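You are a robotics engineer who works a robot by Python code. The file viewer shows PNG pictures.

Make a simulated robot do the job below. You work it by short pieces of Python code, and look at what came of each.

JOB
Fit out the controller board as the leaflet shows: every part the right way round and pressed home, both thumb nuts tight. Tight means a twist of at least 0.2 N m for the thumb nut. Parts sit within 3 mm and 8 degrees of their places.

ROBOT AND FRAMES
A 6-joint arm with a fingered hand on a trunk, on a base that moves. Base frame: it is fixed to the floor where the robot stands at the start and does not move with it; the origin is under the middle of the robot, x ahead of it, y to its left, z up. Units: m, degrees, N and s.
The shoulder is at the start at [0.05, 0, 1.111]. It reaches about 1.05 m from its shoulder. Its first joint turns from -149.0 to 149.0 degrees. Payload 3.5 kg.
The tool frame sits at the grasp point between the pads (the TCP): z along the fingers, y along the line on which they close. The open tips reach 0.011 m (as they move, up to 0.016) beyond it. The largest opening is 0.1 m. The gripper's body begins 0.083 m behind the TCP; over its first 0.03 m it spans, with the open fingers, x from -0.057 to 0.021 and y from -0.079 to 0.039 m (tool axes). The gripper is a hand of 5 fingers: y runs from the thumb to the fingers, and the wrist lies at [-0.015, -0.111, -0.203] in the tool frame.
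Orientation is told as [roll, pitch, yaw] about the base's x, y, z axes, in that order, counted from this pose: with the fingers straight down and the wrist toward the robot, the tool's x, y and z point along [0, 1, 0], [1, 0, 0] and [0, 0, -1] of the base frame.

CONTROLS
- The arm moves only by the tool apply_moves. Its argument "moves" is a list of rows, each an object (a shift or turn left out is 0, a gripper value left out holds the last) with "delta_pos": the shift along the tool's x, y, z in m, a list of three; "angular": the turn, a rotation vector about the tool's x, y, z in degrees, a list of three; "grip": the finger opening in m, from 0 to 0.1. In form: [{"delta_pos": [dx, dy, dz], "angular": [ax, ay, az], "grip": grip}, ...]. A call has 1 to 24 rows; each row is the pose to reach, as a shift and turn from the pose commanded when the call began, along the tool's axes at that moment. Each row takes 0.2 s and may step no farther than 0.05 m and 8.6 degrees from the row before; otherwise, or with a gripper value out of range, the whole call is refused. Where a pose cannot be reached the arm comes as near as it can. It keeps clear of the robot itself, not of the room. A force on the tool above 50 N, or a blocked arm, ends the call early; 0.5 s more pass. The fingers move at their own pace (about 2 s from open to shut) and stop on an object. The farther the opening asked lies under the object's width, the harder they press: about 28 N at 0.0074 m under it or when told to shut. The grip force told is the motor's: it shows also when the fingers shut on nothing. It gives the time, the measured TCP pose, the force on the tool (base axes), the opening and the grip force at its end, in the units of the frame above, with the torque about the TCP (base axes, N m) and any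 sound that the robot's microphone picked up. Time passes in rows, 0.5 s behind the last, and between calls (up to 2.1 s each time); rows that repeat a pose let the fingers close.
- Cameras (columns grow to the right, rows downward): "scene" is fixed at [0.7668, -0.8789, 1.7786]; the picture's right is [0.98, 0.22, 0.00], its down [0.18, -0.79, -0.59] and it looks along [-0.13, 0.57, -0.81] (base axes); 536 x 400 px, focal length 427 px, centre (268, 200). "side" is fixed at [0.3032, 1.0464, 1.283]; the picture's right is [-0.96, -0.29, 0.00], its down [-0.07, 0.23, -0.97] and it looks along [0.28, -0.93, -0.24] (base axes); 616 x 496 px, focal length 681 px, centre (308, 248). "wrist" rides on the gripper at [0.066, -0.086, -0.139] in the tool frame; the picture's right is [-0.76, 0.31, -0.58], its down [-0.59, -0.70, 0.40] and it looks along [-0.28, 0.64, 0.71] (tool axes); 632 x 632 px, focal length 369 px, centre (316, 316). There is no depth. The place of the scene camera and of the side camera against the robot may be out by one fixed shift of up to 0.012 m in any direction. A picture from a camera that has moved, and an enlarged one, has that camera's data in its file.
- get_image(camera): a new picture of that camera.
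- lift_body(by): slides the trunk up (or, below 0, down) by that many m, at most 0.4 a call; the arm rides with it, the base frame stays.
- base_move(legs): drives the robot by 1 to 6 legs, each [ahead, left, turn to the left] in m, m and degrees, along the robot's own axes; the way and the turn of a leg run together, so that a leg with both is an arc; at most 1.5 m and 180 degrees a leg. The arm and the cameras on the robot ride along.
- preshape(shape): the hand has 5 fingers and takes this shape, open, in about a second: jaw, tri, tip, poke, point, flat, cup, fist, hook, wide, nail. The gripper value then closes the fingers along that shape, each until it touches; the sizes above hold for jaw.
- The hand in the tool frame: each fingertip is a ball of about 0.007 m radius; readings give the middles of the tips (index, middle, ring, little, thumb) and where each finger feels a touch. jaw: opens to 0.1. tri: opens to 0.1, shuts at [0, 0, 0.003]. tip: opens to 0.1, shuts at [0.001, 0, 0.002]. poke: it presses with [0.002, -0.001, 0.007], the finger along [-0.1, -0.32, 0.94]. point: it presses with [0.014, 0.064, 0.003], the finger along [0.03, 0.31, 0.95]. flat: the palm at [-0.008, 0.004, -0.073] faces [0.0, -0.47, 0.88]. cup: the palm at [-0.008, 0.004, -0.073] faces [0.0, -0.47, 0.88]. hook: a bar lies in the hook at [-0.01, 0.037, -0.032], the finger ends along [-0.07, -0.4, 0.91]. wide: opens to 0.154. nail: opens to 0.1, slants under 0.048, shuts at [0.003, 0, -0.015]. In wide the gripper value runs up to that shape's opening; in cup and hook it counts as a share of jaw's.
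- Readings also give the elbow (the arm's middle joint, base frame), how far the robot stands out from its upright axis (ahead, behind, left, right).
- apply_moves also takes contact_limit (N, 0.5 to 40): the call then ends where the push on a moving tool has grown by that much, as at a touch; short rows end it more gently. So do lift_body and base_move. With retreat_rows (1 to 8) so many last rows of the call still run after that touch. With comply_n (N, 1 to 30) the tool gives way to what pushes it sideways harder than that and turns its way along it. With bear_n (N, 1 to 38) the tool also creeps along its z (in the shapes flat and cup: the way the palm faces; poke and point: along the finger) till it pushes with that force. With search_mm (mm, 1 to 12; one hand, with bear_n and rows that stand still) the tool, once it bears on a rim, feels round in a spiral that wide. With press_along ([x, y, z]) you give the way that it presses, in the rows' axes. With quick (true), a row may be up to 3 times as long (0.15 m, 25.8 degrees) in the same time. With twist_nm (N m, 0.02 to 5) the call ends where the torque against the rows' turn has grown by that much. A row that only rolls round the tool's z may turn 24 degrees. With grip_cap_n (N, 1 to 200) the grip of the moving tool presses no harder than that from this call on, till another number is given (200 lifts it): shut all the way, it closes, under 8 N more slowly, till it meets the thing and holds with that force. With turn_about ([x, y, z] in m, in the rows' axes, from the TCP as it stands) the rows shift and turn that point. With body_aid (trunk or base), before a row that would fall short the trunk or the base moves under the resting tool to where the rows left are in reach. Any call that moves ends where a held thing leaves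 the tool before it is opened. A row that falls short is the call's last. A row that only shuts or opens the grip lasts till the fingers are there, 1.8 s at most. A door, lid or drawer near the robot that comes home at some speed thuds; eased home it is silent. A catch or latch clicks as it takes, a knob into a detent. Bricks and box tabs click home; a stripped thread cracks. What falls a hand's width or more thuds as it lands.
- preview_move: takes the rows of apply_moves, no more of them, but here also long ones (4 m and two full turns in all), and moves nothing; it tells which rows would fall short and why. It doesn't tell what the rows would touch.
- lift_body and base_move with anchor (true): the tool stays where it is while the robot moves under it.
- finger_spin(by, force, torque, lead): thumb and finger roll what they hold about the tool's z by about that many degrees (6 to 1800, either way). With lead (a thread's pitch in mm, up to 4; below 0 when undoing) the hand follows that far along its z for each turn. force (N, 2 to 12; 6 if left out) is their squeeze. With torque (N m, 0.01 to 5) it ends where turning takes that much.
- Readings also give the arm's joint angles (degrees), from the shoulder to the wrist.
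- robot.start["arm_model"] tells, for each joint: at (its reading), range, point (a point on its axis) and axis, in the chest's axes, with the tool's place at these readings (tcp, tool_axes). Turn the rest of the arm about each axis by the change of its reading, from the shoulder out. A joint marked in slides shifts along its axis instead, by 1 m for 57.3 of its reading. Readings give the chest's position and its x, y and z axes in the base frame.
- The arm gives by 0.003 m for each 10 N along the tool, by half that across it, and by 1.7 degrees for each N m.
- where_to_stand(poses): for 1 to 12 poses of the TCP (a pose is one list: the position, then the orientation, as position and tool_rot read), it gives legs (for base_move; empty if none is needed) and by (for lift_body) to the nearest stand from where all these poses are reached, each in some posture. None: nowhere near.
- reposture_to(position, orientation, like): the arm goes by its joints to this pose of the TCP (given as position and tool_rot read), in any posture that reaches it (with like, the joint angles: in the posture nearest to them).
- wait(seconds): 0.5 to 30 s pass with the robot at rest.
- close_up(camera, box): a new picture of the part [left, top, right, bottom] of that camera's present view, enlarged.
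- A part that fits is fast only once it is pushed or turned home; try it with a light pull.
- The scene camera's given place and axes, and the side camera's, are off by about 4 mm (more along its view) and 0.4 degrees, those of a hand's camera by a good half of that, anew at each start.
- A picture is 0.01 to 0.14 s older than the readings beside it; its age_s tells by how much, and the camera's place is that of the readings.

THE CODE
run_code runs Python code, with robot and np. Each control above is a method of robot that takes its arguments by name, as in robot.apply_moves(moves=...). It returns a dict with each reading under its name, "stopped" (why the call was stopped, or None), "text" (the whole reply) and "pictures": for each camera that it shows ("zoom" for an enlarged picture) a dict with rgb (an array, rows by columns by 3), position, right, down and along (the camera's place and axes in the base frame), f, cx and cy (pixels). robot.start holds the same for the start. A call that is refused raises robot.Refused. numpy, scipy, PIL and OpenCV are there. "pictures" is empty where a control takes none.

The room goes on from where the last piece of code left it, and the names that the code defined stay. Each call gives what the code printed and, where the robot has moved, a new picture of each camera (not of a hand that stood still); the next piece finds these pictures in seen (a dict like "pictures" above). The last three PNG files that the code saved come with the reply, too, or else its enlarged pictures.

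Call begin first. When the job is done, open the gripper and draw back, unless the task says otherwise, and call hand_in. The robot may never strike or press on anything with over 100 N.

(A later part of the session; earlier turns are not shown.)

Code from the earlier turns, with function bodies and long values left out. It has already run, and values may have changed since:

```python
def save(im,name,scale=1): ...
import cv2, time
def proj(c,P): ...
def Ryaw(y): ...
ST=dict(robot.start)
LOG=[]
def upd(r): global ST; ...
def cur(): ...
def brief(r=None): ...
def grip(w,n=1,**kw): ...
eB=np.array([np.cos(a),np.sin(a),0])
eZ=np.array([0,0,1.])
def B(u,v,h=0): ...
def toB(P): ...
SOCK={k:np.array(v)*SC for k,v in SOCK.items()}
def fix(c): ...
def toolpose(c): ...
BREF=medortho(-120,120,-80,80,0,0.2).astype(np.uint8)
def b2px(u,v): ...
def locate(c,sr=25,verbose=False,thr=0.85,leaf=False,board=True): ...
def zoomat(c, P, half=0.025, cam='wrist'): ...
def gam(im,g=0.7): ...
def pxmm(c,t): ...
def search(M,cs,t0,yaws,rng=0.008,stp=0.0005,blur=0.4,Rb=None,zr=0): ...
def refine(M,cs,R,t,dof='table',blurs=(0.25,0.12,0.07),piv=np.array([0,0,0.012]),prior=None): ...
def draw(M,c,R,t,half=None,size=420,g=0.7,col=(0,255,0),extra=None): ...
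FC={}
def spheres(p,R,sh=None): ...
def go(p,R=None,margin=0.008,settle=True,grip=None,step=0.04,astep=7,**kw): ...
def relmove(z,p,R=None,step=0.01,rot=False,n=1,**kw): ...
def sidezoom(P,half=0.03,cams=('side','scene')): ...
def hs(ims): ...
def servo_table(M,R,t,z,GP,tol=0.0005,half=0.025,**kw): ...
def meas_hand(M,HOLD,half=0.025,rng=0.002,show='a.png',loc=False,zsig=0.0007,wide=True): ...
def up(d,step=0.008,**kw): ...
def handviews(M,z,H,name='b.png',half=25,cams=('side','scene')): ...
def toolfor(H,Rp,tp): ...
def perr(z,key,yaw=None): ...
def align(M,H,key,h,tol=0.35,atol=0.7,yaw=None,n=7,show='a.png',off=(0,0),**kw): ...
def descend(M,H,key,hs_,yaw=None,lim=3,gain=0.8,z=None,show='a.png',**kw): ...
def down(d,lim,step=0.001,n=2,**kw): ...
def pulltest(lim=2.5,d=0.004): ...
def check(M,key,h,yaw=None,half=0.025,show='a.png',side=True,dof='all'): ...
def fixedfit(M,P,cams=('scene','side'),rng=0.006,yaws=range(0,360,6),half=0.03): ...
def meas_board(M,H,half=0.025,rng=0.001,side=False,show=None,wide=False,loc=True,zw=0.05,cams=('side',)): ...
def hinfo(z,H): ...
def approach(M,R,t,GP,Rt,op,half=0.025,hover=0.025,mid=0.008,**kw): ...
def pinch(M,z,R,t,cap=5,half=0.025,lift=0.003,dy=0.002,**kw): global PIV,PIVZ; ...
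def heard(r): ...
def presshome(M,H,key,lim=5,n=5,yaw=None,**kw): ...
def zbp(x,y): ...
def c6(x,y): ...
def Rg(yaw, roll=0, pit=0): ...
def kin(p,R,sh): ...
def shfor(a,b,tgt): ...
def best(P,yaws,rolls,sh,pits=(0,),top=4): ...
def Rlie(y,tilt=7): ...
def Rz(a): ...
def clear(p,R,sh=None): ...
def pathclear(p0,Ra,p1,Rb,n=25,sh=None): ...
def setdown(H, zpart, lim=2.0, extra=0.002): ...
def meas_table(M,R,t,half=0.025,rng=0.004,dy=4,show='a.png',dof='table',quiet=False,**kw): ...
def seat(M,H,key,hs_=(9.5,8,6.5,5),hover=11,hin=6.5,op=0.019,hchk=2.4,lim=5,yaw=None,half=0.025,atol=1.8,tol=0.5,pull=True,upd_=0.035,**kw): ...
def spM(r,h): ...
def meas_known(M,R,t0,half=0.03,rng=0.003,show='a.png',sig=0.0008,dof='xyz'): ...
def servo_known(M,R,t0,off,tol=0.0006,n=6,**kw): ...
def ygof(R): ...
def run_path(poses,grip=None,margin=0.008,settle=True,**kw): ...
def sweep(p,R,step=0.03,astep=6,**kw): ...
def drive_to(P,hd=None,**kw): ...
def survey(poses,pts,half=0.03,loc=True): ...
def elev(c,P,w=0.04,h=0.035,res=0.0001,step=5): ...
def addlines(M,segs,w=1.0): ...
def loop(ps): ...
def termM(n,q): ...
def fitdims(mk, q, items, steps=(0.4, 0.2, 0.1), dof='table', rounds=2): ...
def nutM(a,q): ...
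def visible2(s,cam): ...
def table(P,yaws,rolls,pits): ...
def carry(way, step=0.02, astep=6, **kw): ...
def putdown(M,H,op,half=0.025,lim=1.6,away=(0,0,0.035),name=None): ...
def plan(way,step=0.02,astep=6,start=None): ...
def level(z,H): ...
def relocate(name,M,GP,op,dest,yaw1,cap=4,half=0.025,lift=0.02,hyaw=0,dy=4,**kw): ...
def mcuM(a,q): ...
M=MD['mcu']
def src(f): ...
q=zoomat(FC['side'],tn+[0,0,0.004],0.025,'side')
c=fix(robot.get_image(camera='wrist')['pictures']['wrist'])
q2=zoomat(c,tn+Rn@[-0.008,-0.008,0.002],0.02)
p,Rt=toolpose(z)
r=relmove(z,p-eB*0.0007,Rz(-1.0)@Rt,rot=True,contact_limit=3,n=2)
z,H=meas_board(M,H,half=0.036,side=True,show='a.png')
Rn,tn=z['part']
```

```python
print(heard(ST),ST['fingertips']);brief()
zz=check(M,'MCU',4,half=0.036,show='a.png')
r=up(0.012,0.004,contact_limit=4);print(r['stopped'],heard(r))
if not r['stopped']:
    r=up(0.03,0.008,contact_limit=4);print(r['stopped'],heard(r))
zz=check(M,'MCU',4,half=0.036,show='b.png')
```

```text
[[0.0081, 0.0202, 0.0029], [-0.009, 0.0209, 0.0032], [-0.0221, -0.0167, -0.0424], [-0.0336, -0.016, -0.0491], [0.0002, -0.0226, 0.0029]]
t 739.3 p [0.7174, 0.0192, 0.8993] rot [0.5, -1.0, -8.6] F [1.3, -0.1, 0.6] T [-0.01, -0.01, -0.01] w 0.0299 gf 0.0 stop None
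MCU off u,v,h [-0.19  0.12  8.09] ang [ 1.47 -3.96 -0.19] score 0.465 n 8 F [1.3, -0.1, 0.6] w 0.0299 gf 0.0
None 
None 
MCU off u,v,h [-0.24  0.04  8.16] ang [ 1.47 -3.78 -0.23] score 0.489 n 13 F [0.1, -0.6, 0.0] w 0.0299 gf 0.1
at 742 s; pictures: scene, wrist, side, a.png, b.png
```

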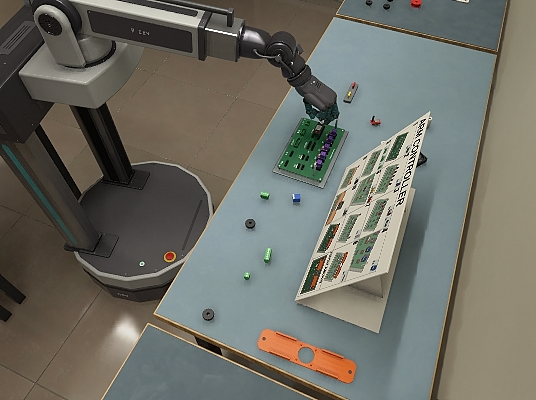

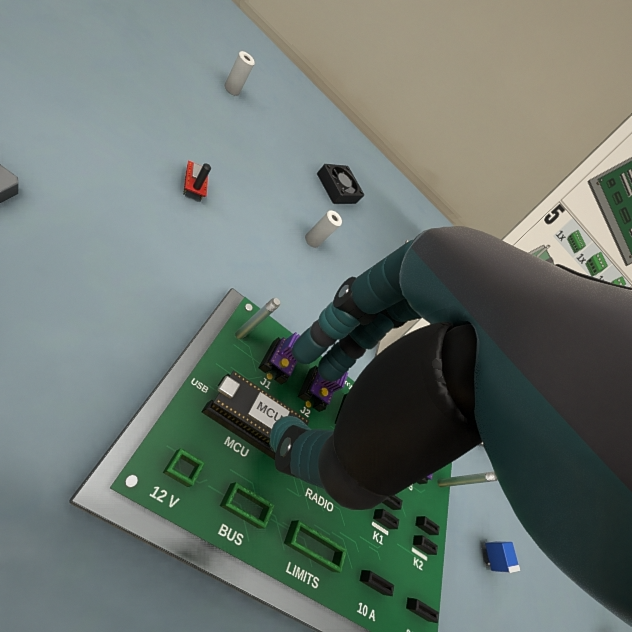

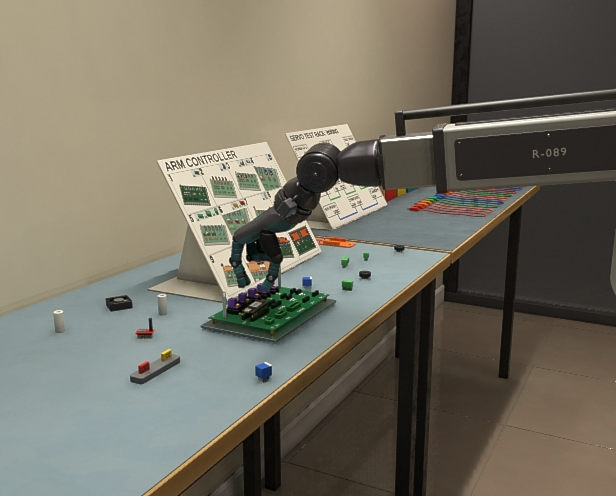

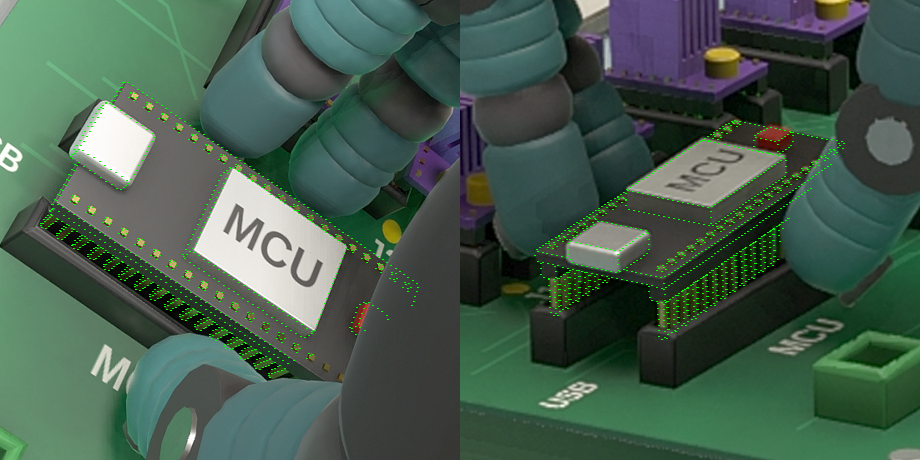

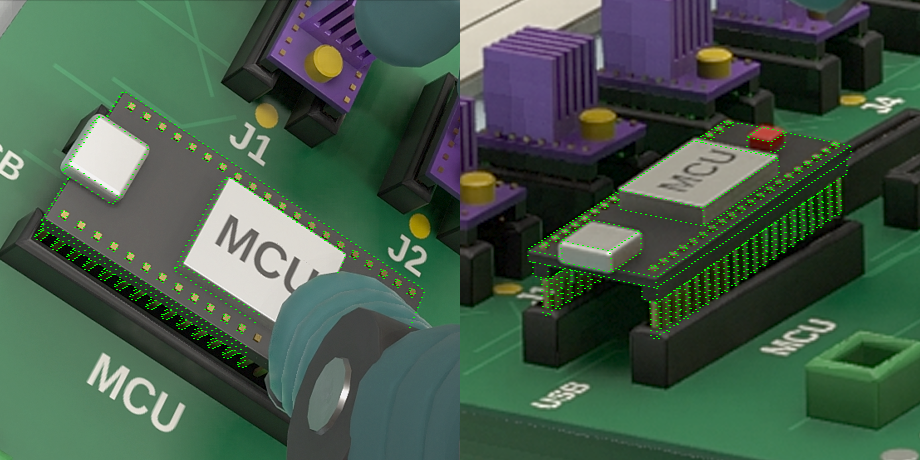

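```python
p,Rt=cur()
up(0.02)
tm=B(*SOCK['MCU'],8)
PV={}
survey([(B(-35,-20,75),Ryaw(-10.5)),(B(-20,30,75),Ryaw(25))],{'m':tm+[0,0,-0.005]},half=0.036)
ims=[gam(q['rgb'],0.55) for q in PV['m']]
save(hs(ims),'a.png')
q=zoomat(FC['side'],tm+[0,0,0.004],0.025,'side');q2=zoomat(FC['scene'],tm+[0,0,0.004],0.025,'scene')
save(gam(q['rgb'],0.6),'b.png');save(gam(q2['rgb'],0.6),'c.png')
```

```text
locate n 19 19 res 0.041 rot [ 0.0754 -0.075  -0.0452] mm [0.4421 0.6401 0.4046]
locate n 19 19 res 0.014 rot [-0.0383  0.0478  0.0247] mm [-0.004  -0.621  -0.6658]
at 746 s; pictures: scene, wrist, side, a.png, b.png, c.png
```

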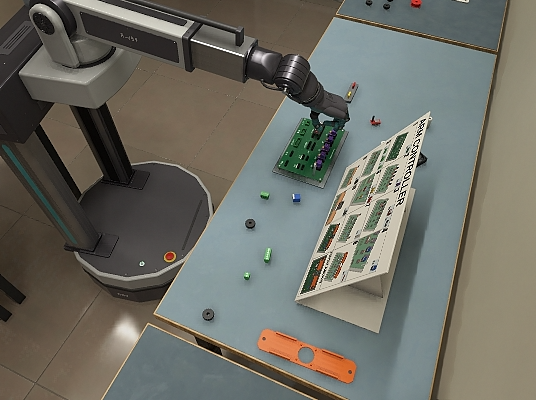

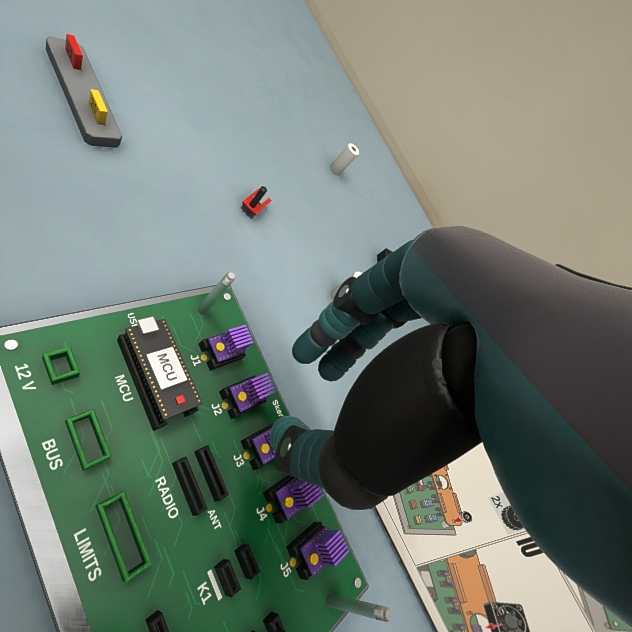

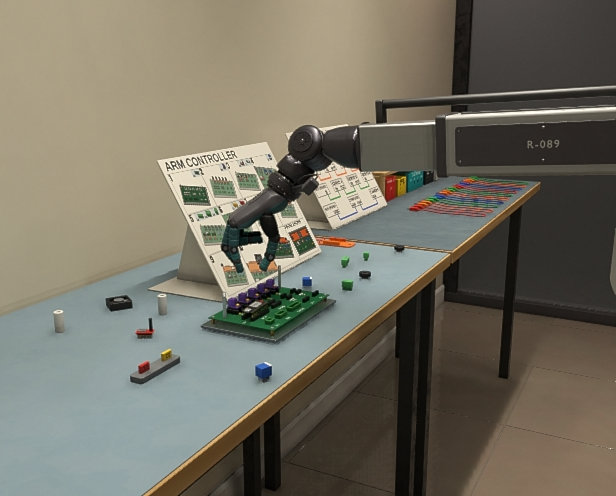

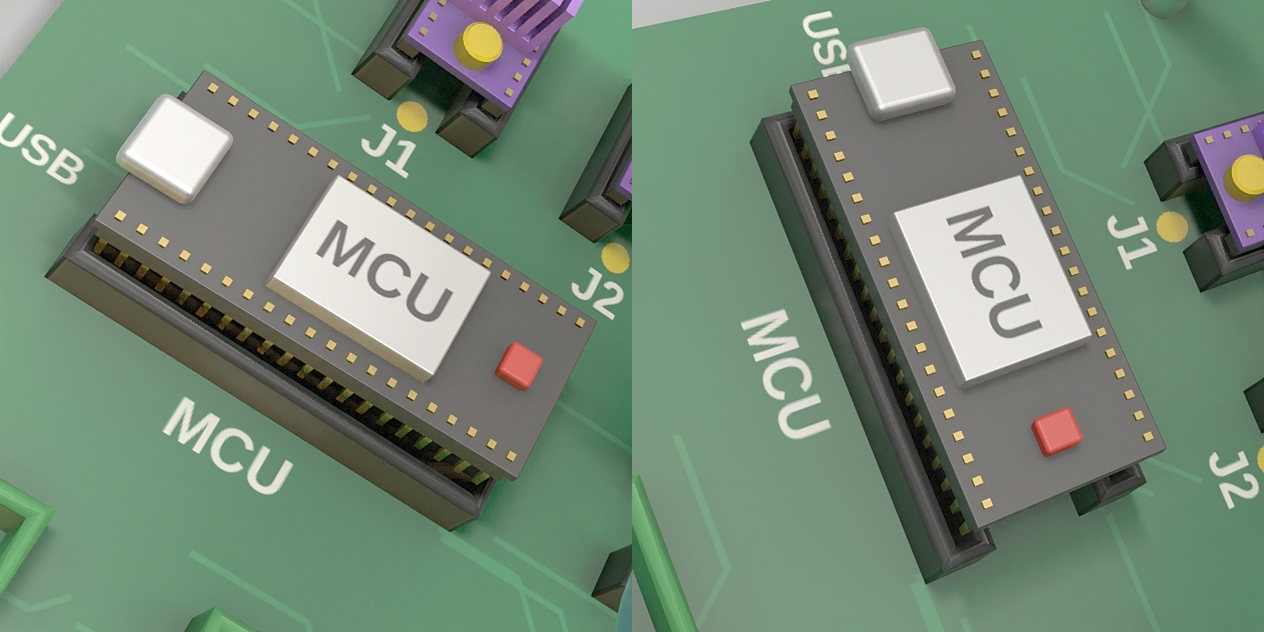

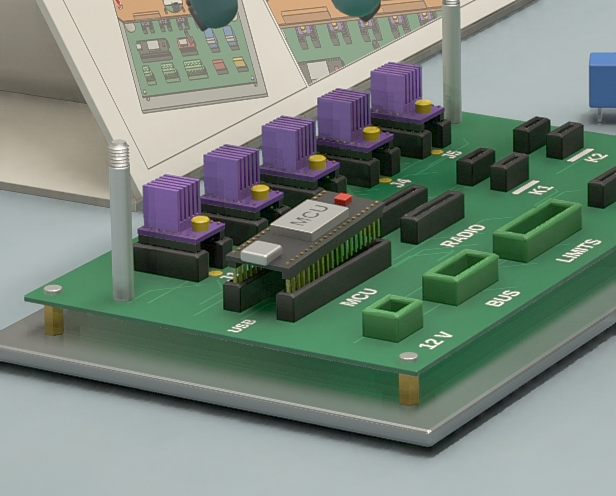

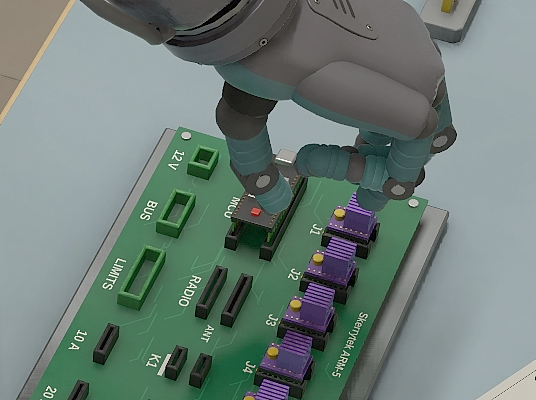

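```python
sweep(B(-57,-4,70),Ryaw(-10.5))
r=upd(robot.preshape(shape='poke'));print(r['text'])
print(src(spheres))
```

```text
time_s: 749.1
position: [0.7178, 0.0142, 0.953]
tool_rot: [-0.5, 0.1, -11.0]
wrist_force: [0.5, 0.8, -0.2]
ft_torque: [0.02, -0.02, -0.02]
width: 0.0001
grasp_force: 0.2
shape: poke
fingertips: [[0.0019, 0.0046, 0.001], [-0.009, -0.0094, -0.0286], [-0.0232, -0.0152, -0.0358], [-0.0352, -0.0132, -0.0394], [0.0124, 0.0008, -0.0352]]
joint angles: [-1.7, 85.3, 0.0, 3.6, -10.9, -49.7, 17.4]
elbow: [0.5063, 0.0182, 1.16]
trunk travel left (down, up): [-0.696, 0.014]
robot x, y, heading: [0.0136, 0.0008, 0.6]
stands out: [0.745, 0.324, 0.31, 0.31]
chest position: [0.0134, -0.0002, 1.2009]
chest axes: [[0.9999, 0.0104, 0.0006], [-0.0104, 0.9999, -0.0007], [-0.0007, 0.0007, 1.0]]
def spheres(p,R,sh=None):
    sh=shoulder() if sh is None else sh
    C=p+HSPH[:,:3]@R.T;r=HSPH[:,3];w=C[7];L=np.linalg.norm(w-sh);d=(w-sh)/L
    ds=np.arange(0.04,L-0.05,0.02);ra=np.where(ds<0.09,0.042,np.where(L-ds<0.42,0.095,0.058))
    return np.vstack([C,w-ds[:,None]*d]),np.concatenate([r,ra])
at 749 s; pictures: scene, wrist, side
```

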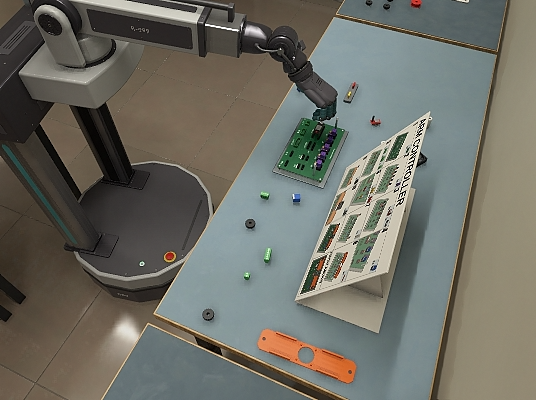

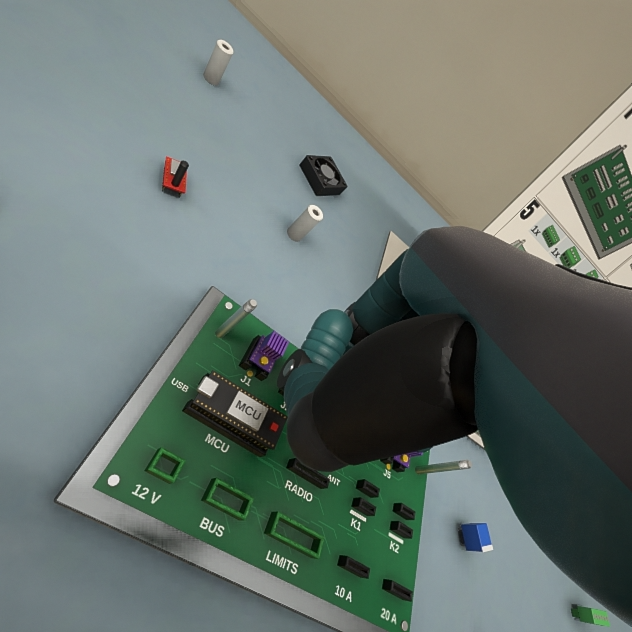

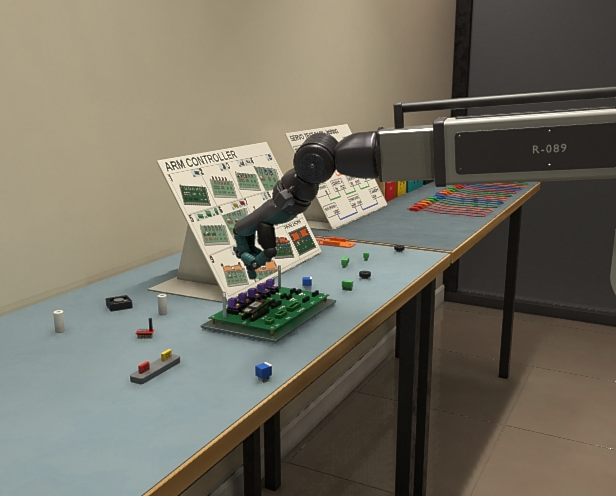

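```python
def tipnow(loc='board'):
    c=robot.get_image(camera='wrist')['pictures']['wrist'];c=locate(c,thr=0.8,leaf=(loc=='leaf'))
    p,Rt=toolpose(c);tp=p+Rt@np.array(ST['fingertips'][0])-eZ*0.007
    return c,tp
def tip_to(P,tol=0.0006,n=4,loc='board'):
    for i in range(n):
        c,tp=tipnow(loc);e=P-tp
        if abs(e).max()<tol: break
        r=relmove(c,toolpose(c)[0]+e,contact_limit=3)
        if r['stopped']: break
    c,tp=tipnow(loc);print('tip',toB(tp).round(2),'n',c['n']);return c,tp
tip_to(B(-58,-4,34),n=2,tol=0.001)
c,tp=tip_to(B(-58,-4,24))
r=down(0.006,3);c,tp=tipnow();print(toB(tp).round(2),ST.get('touch'))
zz=check(M,'MCU',6,half=0.036,show='a.png')
```

```text
tip [-57.93  -4.33  33.32] n 10
tip [-57.68  -3.91  24.21] n 10
down [0.7138, 0.0133, 0.9093] F [0.3, 0.3, -0.2] stopped in row 6: the force on the tool changed by as much as was asked; the commanded pose now lies on the row's line, as far along as the tool got []
[-58.64  -3.94  20.65] None
MCU off u,v,h [-0.21  0.03  8.31] ang [ 1.72 -2.93 -0.32] score 0.405 n 10 F [0.3, 0.3, -0.2] w 0.0001 gf 0.1
at 755 s; pictures: scene, wrist, side, a.png
```

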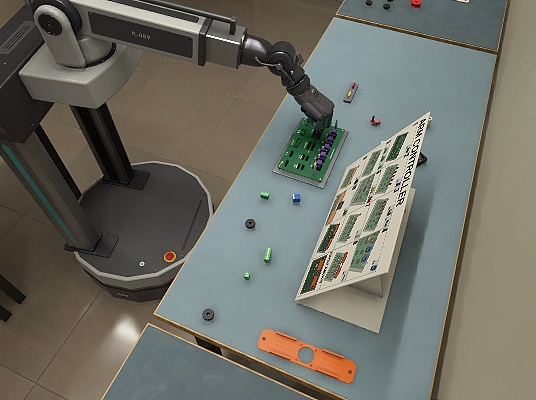

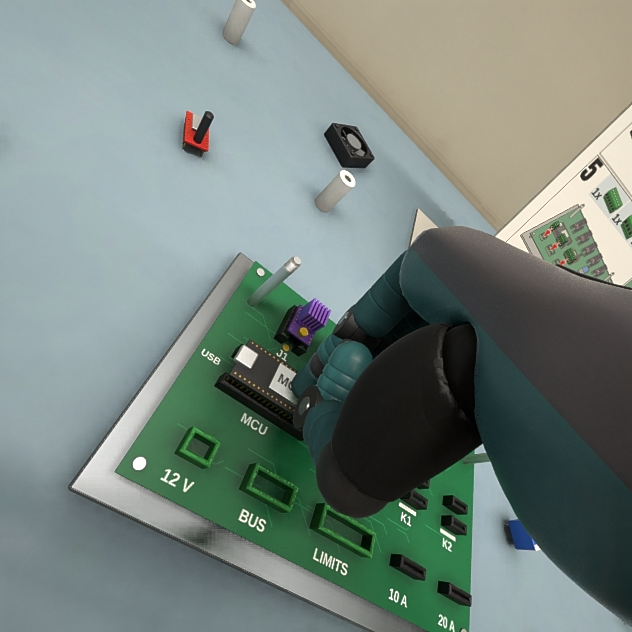

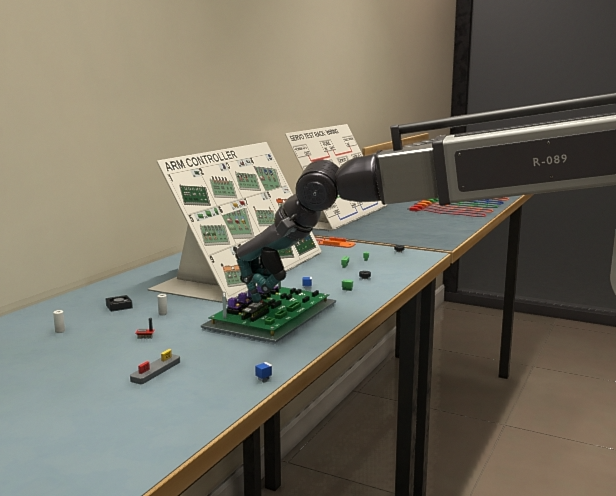

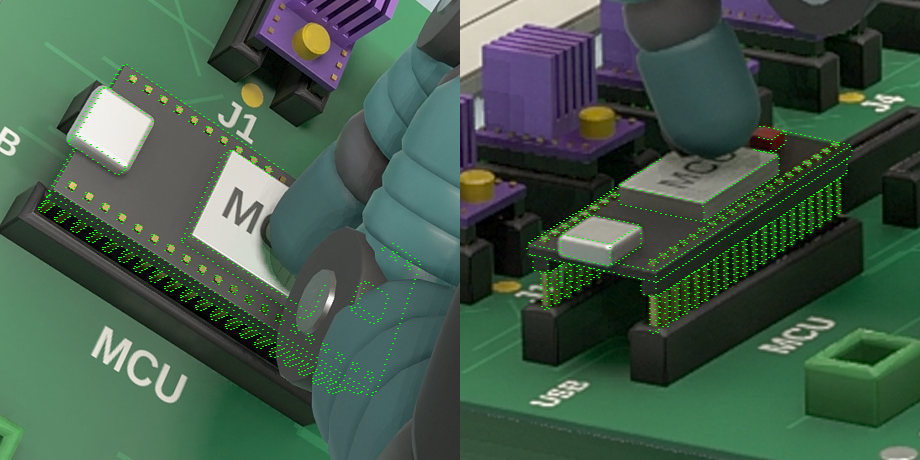

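```python
up(0.03)
ims=[]
def hi(P,half=0.012):
    c=locate(robot.get_image(camera='wrist')['pictures']['wrist'],thr=0.8,leaf=False);return zoomat(c,P,half)
go(B(-25,-4,50),Ryaw(-10.5))
a=hi(B(-52,-13,8.5));b=hi(B(-42,-13,8.5))
save(hs([gam(a['rgb'],0.45),gam(b['rgb'],0.45)]),'a.png')
q=zoomat(FC['side'],B(-56,-10,9),0.01,'side');im=q['rgb'];h_,w_=im.shape[:2]
save(gam(cv2.resize(im[h_//2-110:h_//2+110,w_//2-150:w_//2+150],None,fx=4,fy=4,interpolation=cv2.INTER_CUBIC),0.5),'b.png')
zz=check(M,'MCU',7,half=0.036,show='c.png')
```

```text
MCU off u,v,h [-0.27  0.06  8.12] ang [ 1.8  -2.61 -0.21] score 0.515 n 13 F [0.6, -0.6, 0.1] w 0.0001 gf 0.1
at 757 s; pictures: scene, wrist, side, a.png, b.png, c.png
```

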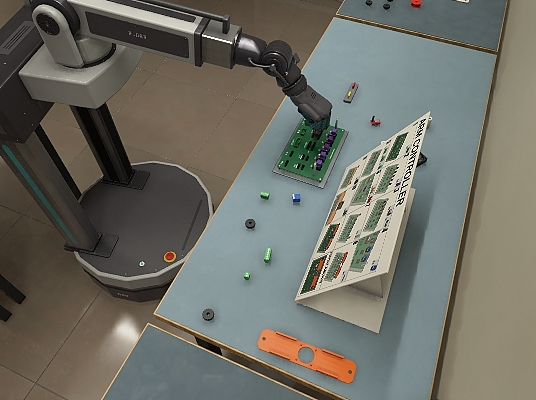

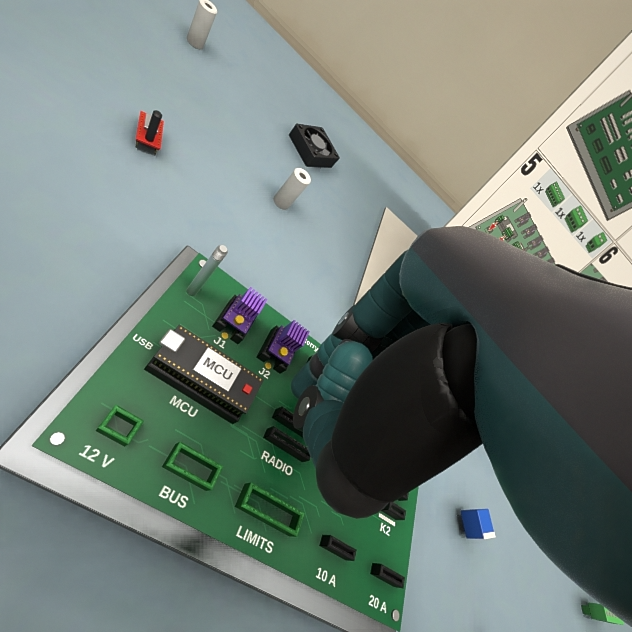

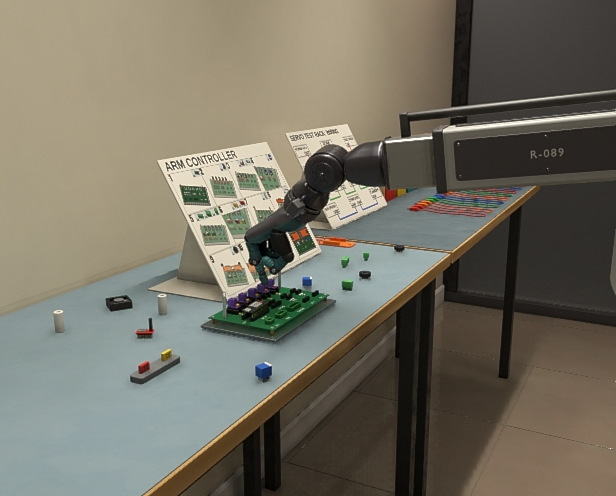

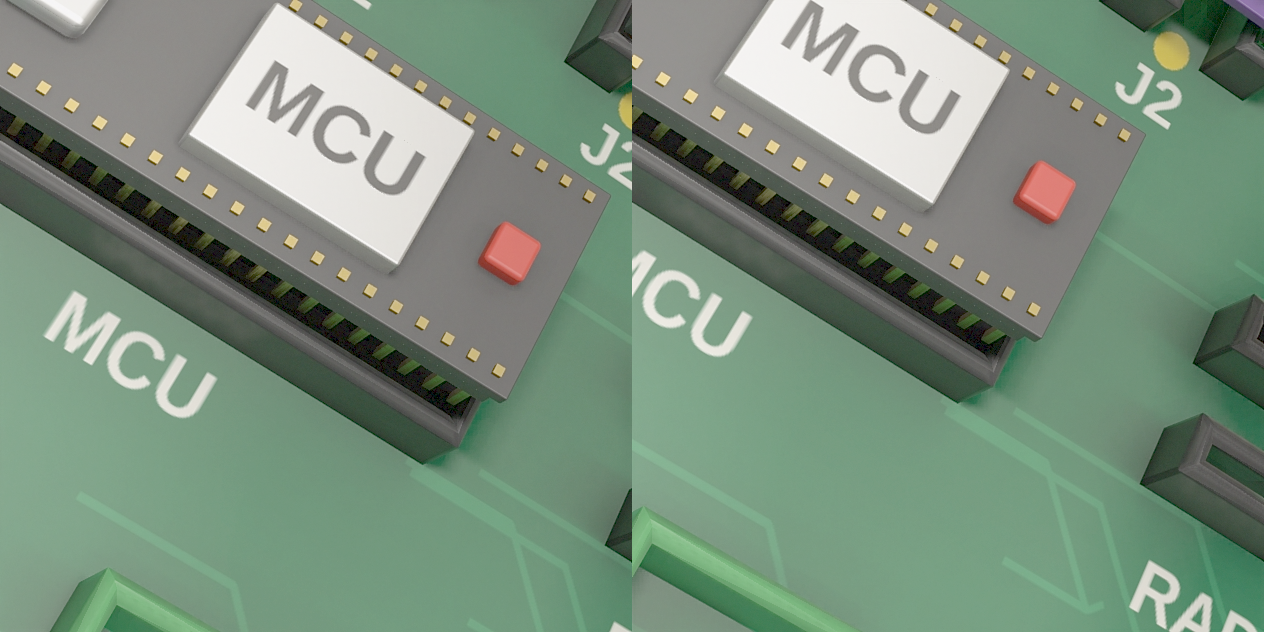

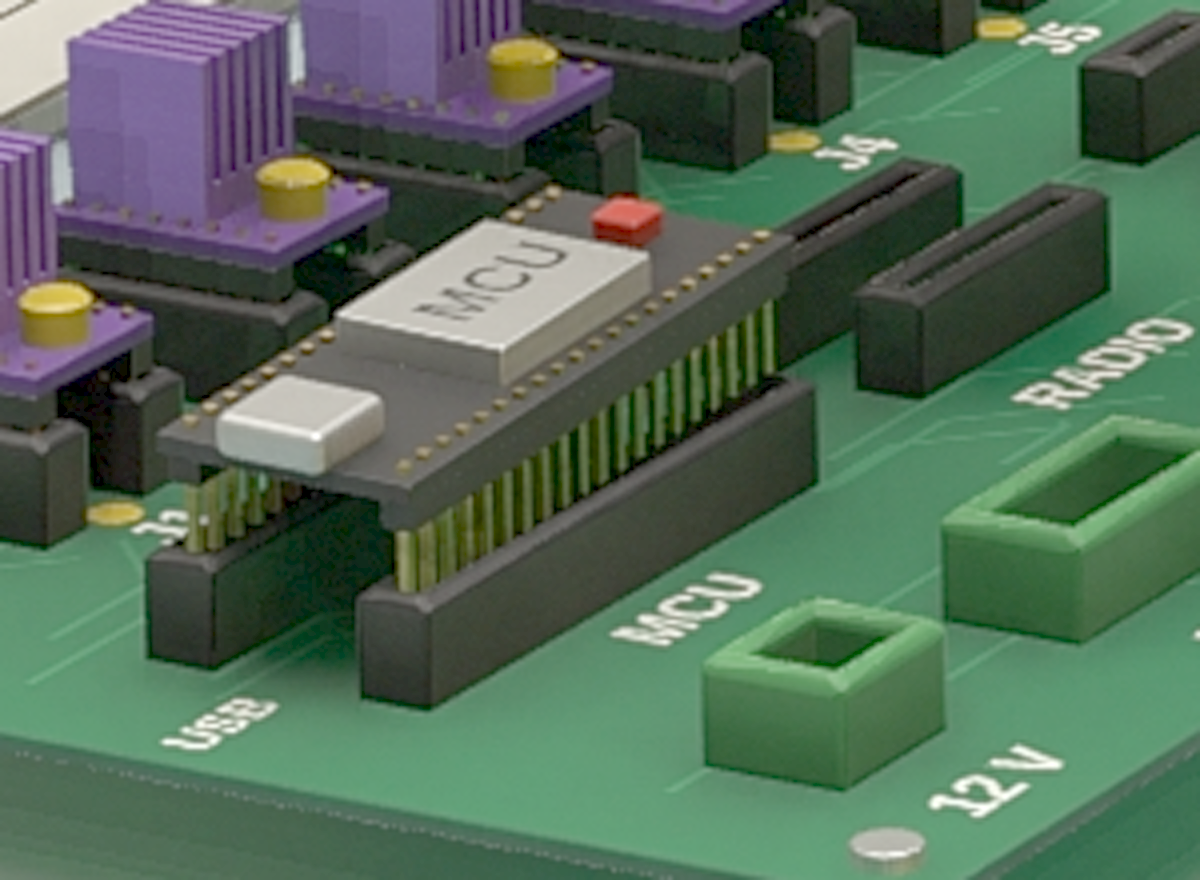

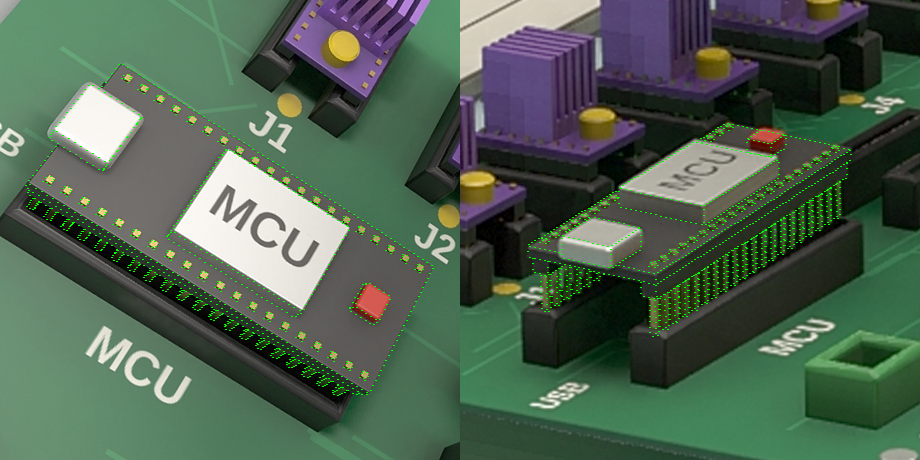

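```python
go(B(-58,-8,42),Ryaw(-10.5))
c,tp=tip_to(B(-60,-4,23.5))
for i in range(5):
    r=down(0.0012,7,step=0.0006,n=3);c,tp=tipnow();print('  tip',toB(tp).round(2),ST.get('touch'))
    zz=check(M,'MCU',toB(tp)[2]-12.9+0.3 if toB(tp)[2]<21 else 8,half=0.036,show='a.png')
    if r['stopped'] or heard(r) or r.get('mean force',r['wrist_force'])[2]>5: break
```

```text
tip [-59.93  -3.66  22.95] n 10
down [0.7128, 0.0142, 0.9122] F [0.01, 0.41, 0.01] None []
  tip [-59.29  -4.14  22.54] None
MCU off u,v,h [-0.25  0.01  8.39] ang [ 1.63 -3.07 -0.24] score 0.408 n 10 F [0.2, -0.3, 0.4] w 0.0001 gf 0.0
down [0.7134, 0.0167, 0.9095] F [-0.01, -0.29, 0.01] None []
  tip [-60.04  -4.81  20.39] None
MCU off u,v,h [-0.17  0.08  8.09] ang [ 1.65 -2.91 -0.42] score 0.396 n 10 F [0.1, -0.4, 0.1] w 0.0001 gf 0.0
down [0.7139, 0.0164, 0.9093] F [-0.56, -0.17, 2.16] None []
  tip [-60.07  -5.07  20.42] [[0.0062, 0.0046, 0.0079], None, None, None, None]
MCU off u,v,h [-0.27 -0.03  8.32] ang [ 1.33 -3.93 -0.27] score 0.393 n 10 F [-0.7, -0.3, 1.6] w 0.0001 gf 0.0
down [0.7142, 0.0165, 0.9089] F [-0.16, 0.15, 3.9] None []
  tip [-60.19  -4.76  19.98] [[0.0041, 0.0051, 0.0078], None, None, None, None]
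MCU off u,v,h [-0.26  0.01  7.7 ] ang [-1.47 -2.91 -0.1 ] score 0.404 n 10 F [-1.4, -0.3, 3.5] w 0.0001 gf 0.2
down [0.7141, 0.0166, 0.9092] F [0.0, -0.17, 4.92] None []
  tip [-59.69  -5.24  19.89] [[0.0051, 0.0063, 0.008], None, None, None, None]
MCU off u,v,h [-0.07  0.19  7.48] ang [-1.19 -4.57 -0.26] score 0.404 n 10 F [0.6, -0.7, 5.4] w 0.0001 gf 0.0
at 766 s; pictures: scene, wrist, side, a.png
```

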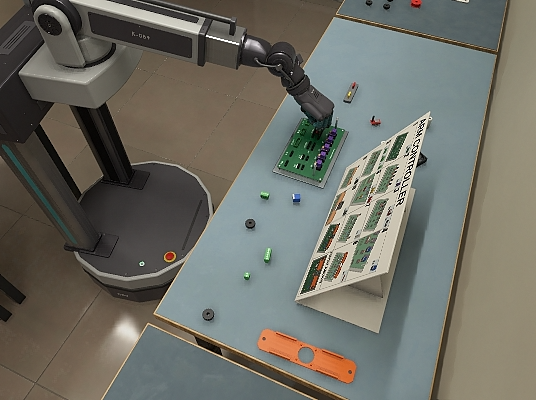

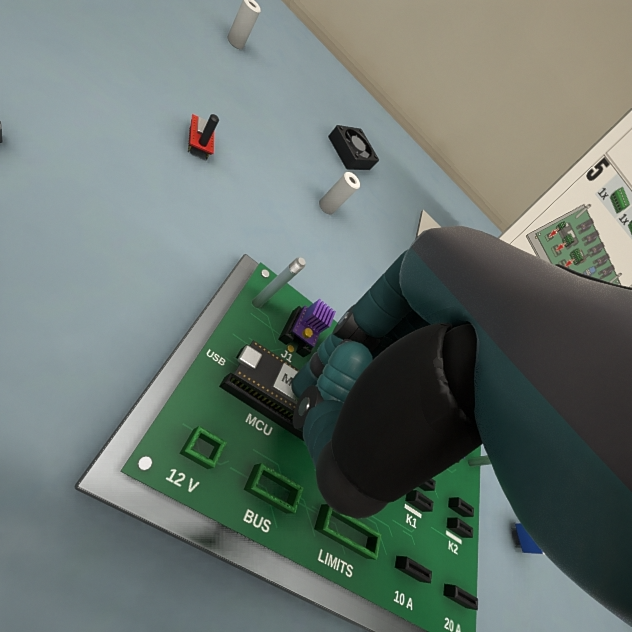

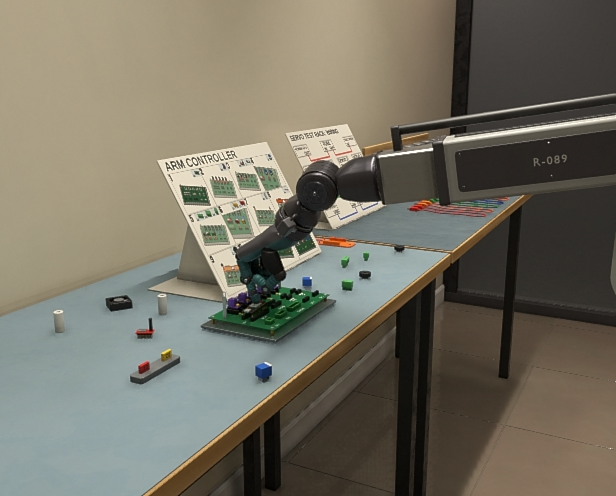

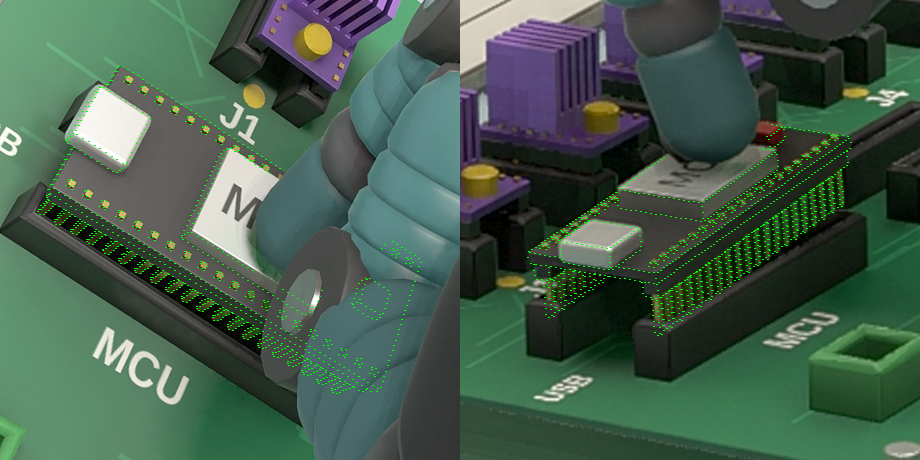

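```python
up(0.05)
x0,y0=b2px(-95,14);x1,y1=b2px(-28,-22)
save(gam(cv2.resize(BREF[int(y0):int(y1),int(x0):int(x1)],None,fx=3.5,fy=3.5,interpolation=cv2.INTER_CUBIC),0.45),'a.png')
PV={}
for pp in [(B(0,-50,65),Ryaw(50)),(B(30,-60,65),Ryaw(85))]:
    print(clear(*pp))
survey([(B(0,-50,65),Ryaw(50)),(B(30,-60,65),Ryaw(85))],{'m':B(-40,-4,9)},half=0.016)
save(hs([gam(q['rgb'],0.45) for q in PV['m']]),'b.png')
```

```text
{'leaf': 0.1468, 'il': 17, 'wall': 0.4285, 'iw': 17, 'table': 0.0902, 'post': (0.0956, 'S1', 15)}
{'leaf': 0.1631, 'il': 17, 'wall': 0.4261, 'iw': 7, 'table': 0.0902, 'post': (0.0926, 'S2', 12)}
locate n 15 15 res 0.028 rot [ 0.0168 -0.0879 -0.1624] mm [ 0.0311 -0.2382  0.0708]
locate n 10 10 res 0.02 rot [ 0.0394 -0.0465  0.057 ] mm [ 0.103   0.8536 -0.345 ]
Traceback (most recent call last):
  File "code119", line 8, in <module>
    save(hs([gam(q['rgb'],0.45) for q in PV['m']]),'b.png')
                                         ~~^^^^^
KeyError: 'm'
at 772 s; pictures: scene, wrist, side, a.png
```

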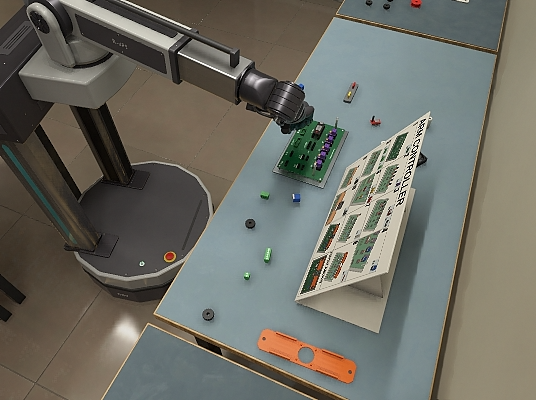

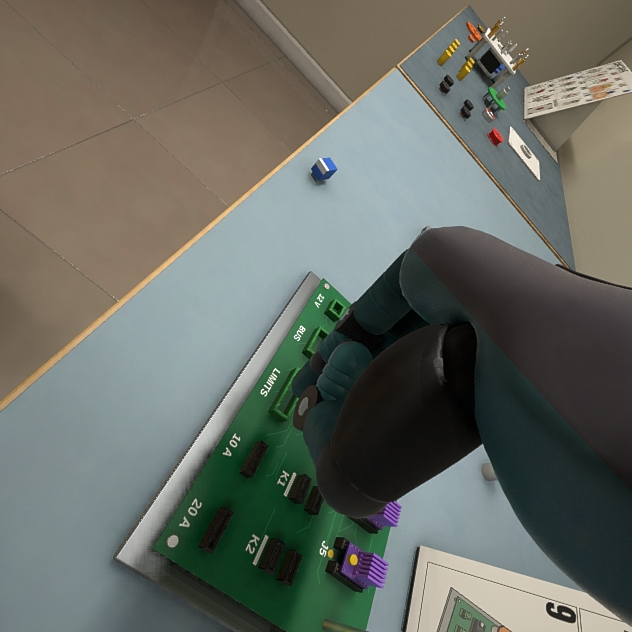

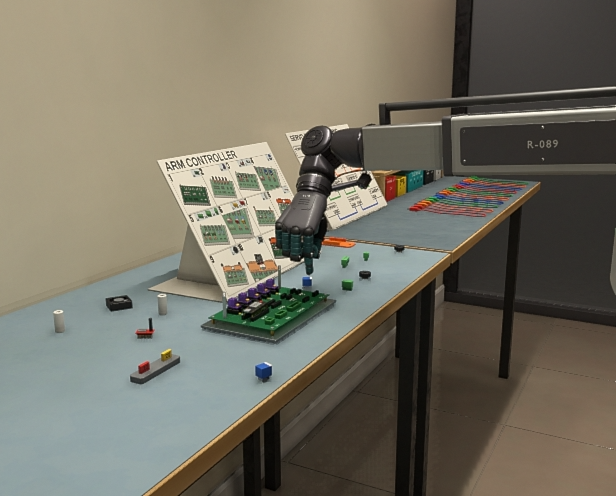

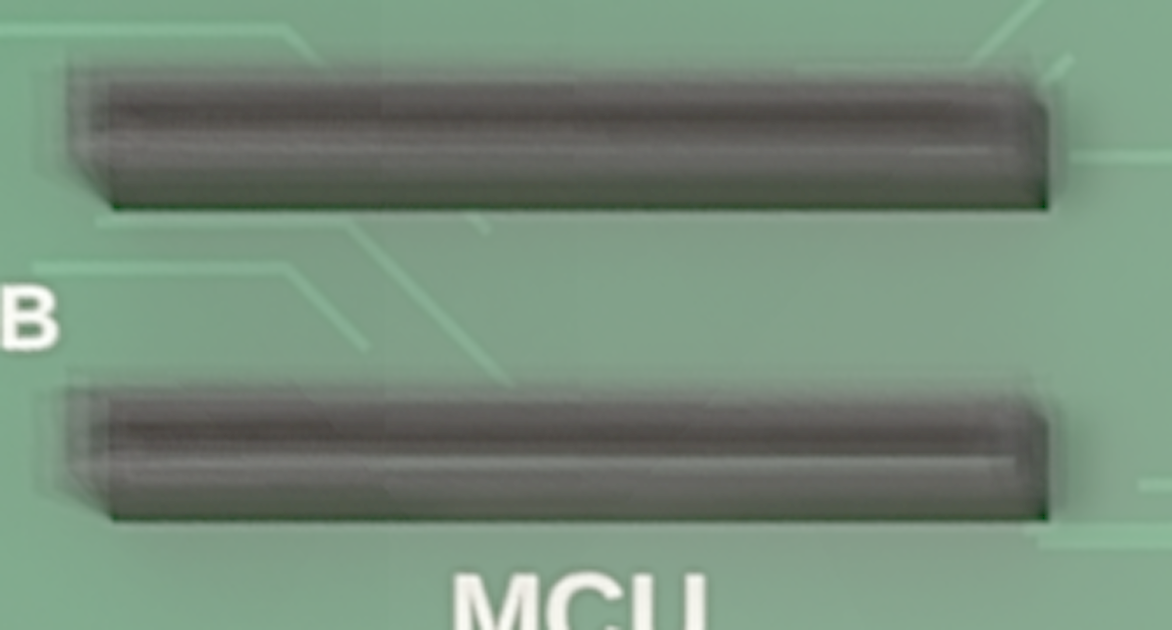

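```python
PV={}
ps=[(B(20,35,70),Ryaw(85)),(B(0,75,70),Ryaw(85))]
for pp in ps:
    print(clear(*pp))
survey([p for p in ps if min(clear(*p)['leaf'],clear(*p)['post'][0])>0.02],{'m':B(-40,-4,9)},half=0.016)
save(hs([gam(q['rgb'],0.45) for q in PV['m']]),'b.png')
```

```text
{'leaf': 0.0866, 'il': 17, 'wall': 0.331, 'iw': 7, 'table': 0.0952, 'post': (0.0454, 'S2', 12)}
{'leaf': 0.0577, 'il': 21, 'wall': 0.2908, 'iw': 7, 'table': 0.0952, 'post': (0.0711, 'S2', 12)}
locate n 20 20 res 0.023 rot [0.0035 0.0242 0.0905] mm [-0.41    1.8719 -0.4141]
locate n 19 19 res 0.028 rot [-0.0859 -0.01    0.0521] mm [ 0.6036 -1.0884  1.003 ]
at 775 s; pictures: scene, wrist, side, b.png
```

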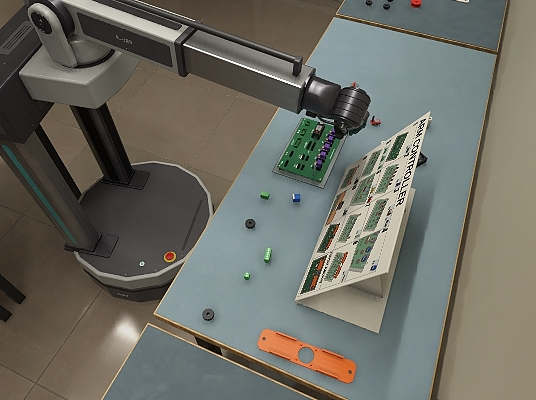

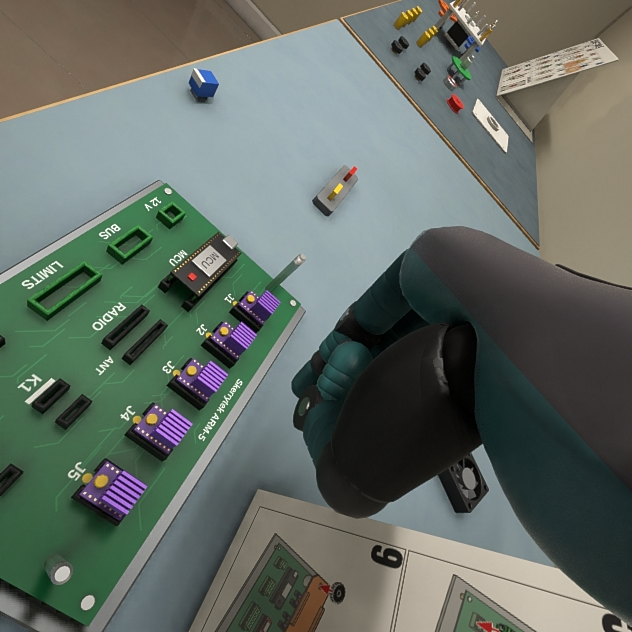

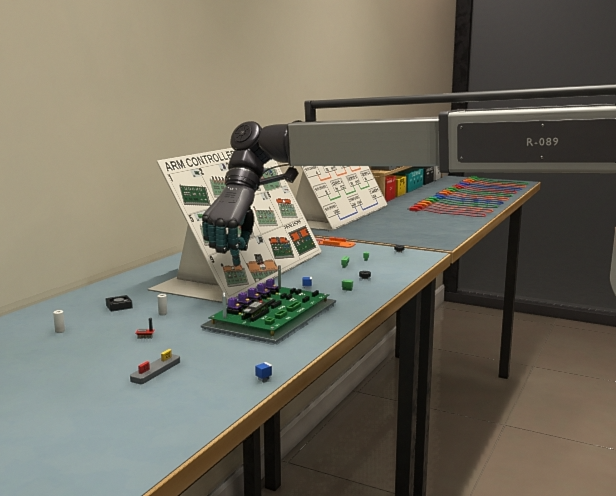

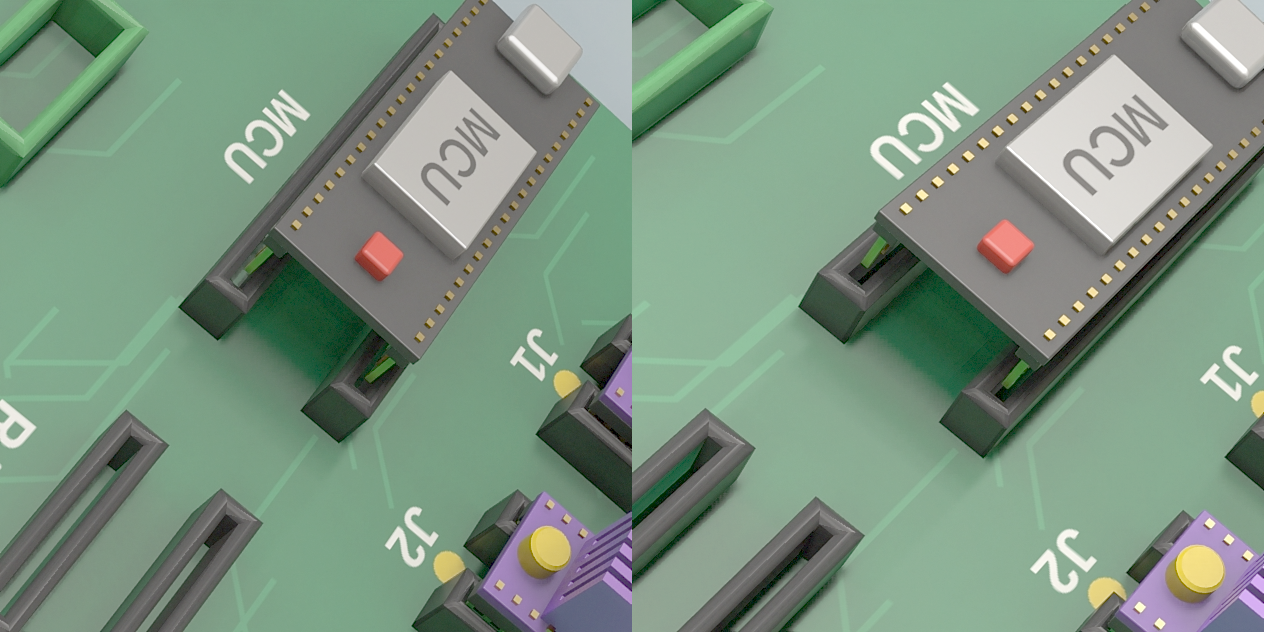

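```python
cs=list(PV['m'])+[zoomat(FC['side'],B(-62,-4,14),0.03,'side')]
for q in cs: q['caps']=[]
Rn,tn=zz['part']
b=search(M,cs,tn,[0],0.001,Rb=lambda y:Rn,zr=0.001)[0]
Rn,tn,s=refine(M,cs,b[2],b[3],'all');zq=dict(part=(Rn,tn),score=s,n=0);perr(zq,'MCU')
for u in (-24.13,24.13):
    for v in (-8.89,8.89): print(u,v,(toB(tn+Rn@np.array([u,v,0])/1000)-[-62+u,-4+v,0]).round(2))
def crop(c,P,half,size=600,g=0.45):
    uv=proj(c,P);h=half*pxmm(c,P);s=size/2/h;A=np.array([[s,0,size/2-s*(uv[0]-.5)-.5],[0,s,size/2-s*(uv[1]-.5)-.5]])
    return np.ascontiguousarray(gam(cv2.warpAffine(c['rgb'],A,(size,size),flags=cv2.INTER_CUBIC),g))
save(hs([crop(q,B(-38,-4,9),14) for q in cs[:2]]),'a.png')
save(hs([draw(M,q,Rn,tn,size=600,half=26) for q in cs[:2]]),'b.png')
for l in LOG[-60:]:
    pass
```

```text
MCU off u,v,h [-0.25  0.02  7.75] ang [-1.58 -4.31 -0.26] score 0.596 n 0 F [0.4, -0.1, -0.1] w 0.0001 gf 0.1
-24.13 -8.89 [-0.14  0.11  6.17]
-24.13 8.89 [-0.04  0.11  5.69]
24.13 -8.89 [-0.27 -0.06  9.8 ]
24.13 8.89 [-0.17 -0.06  9.32]
at 775 s; pictures: a.png, b.png
```

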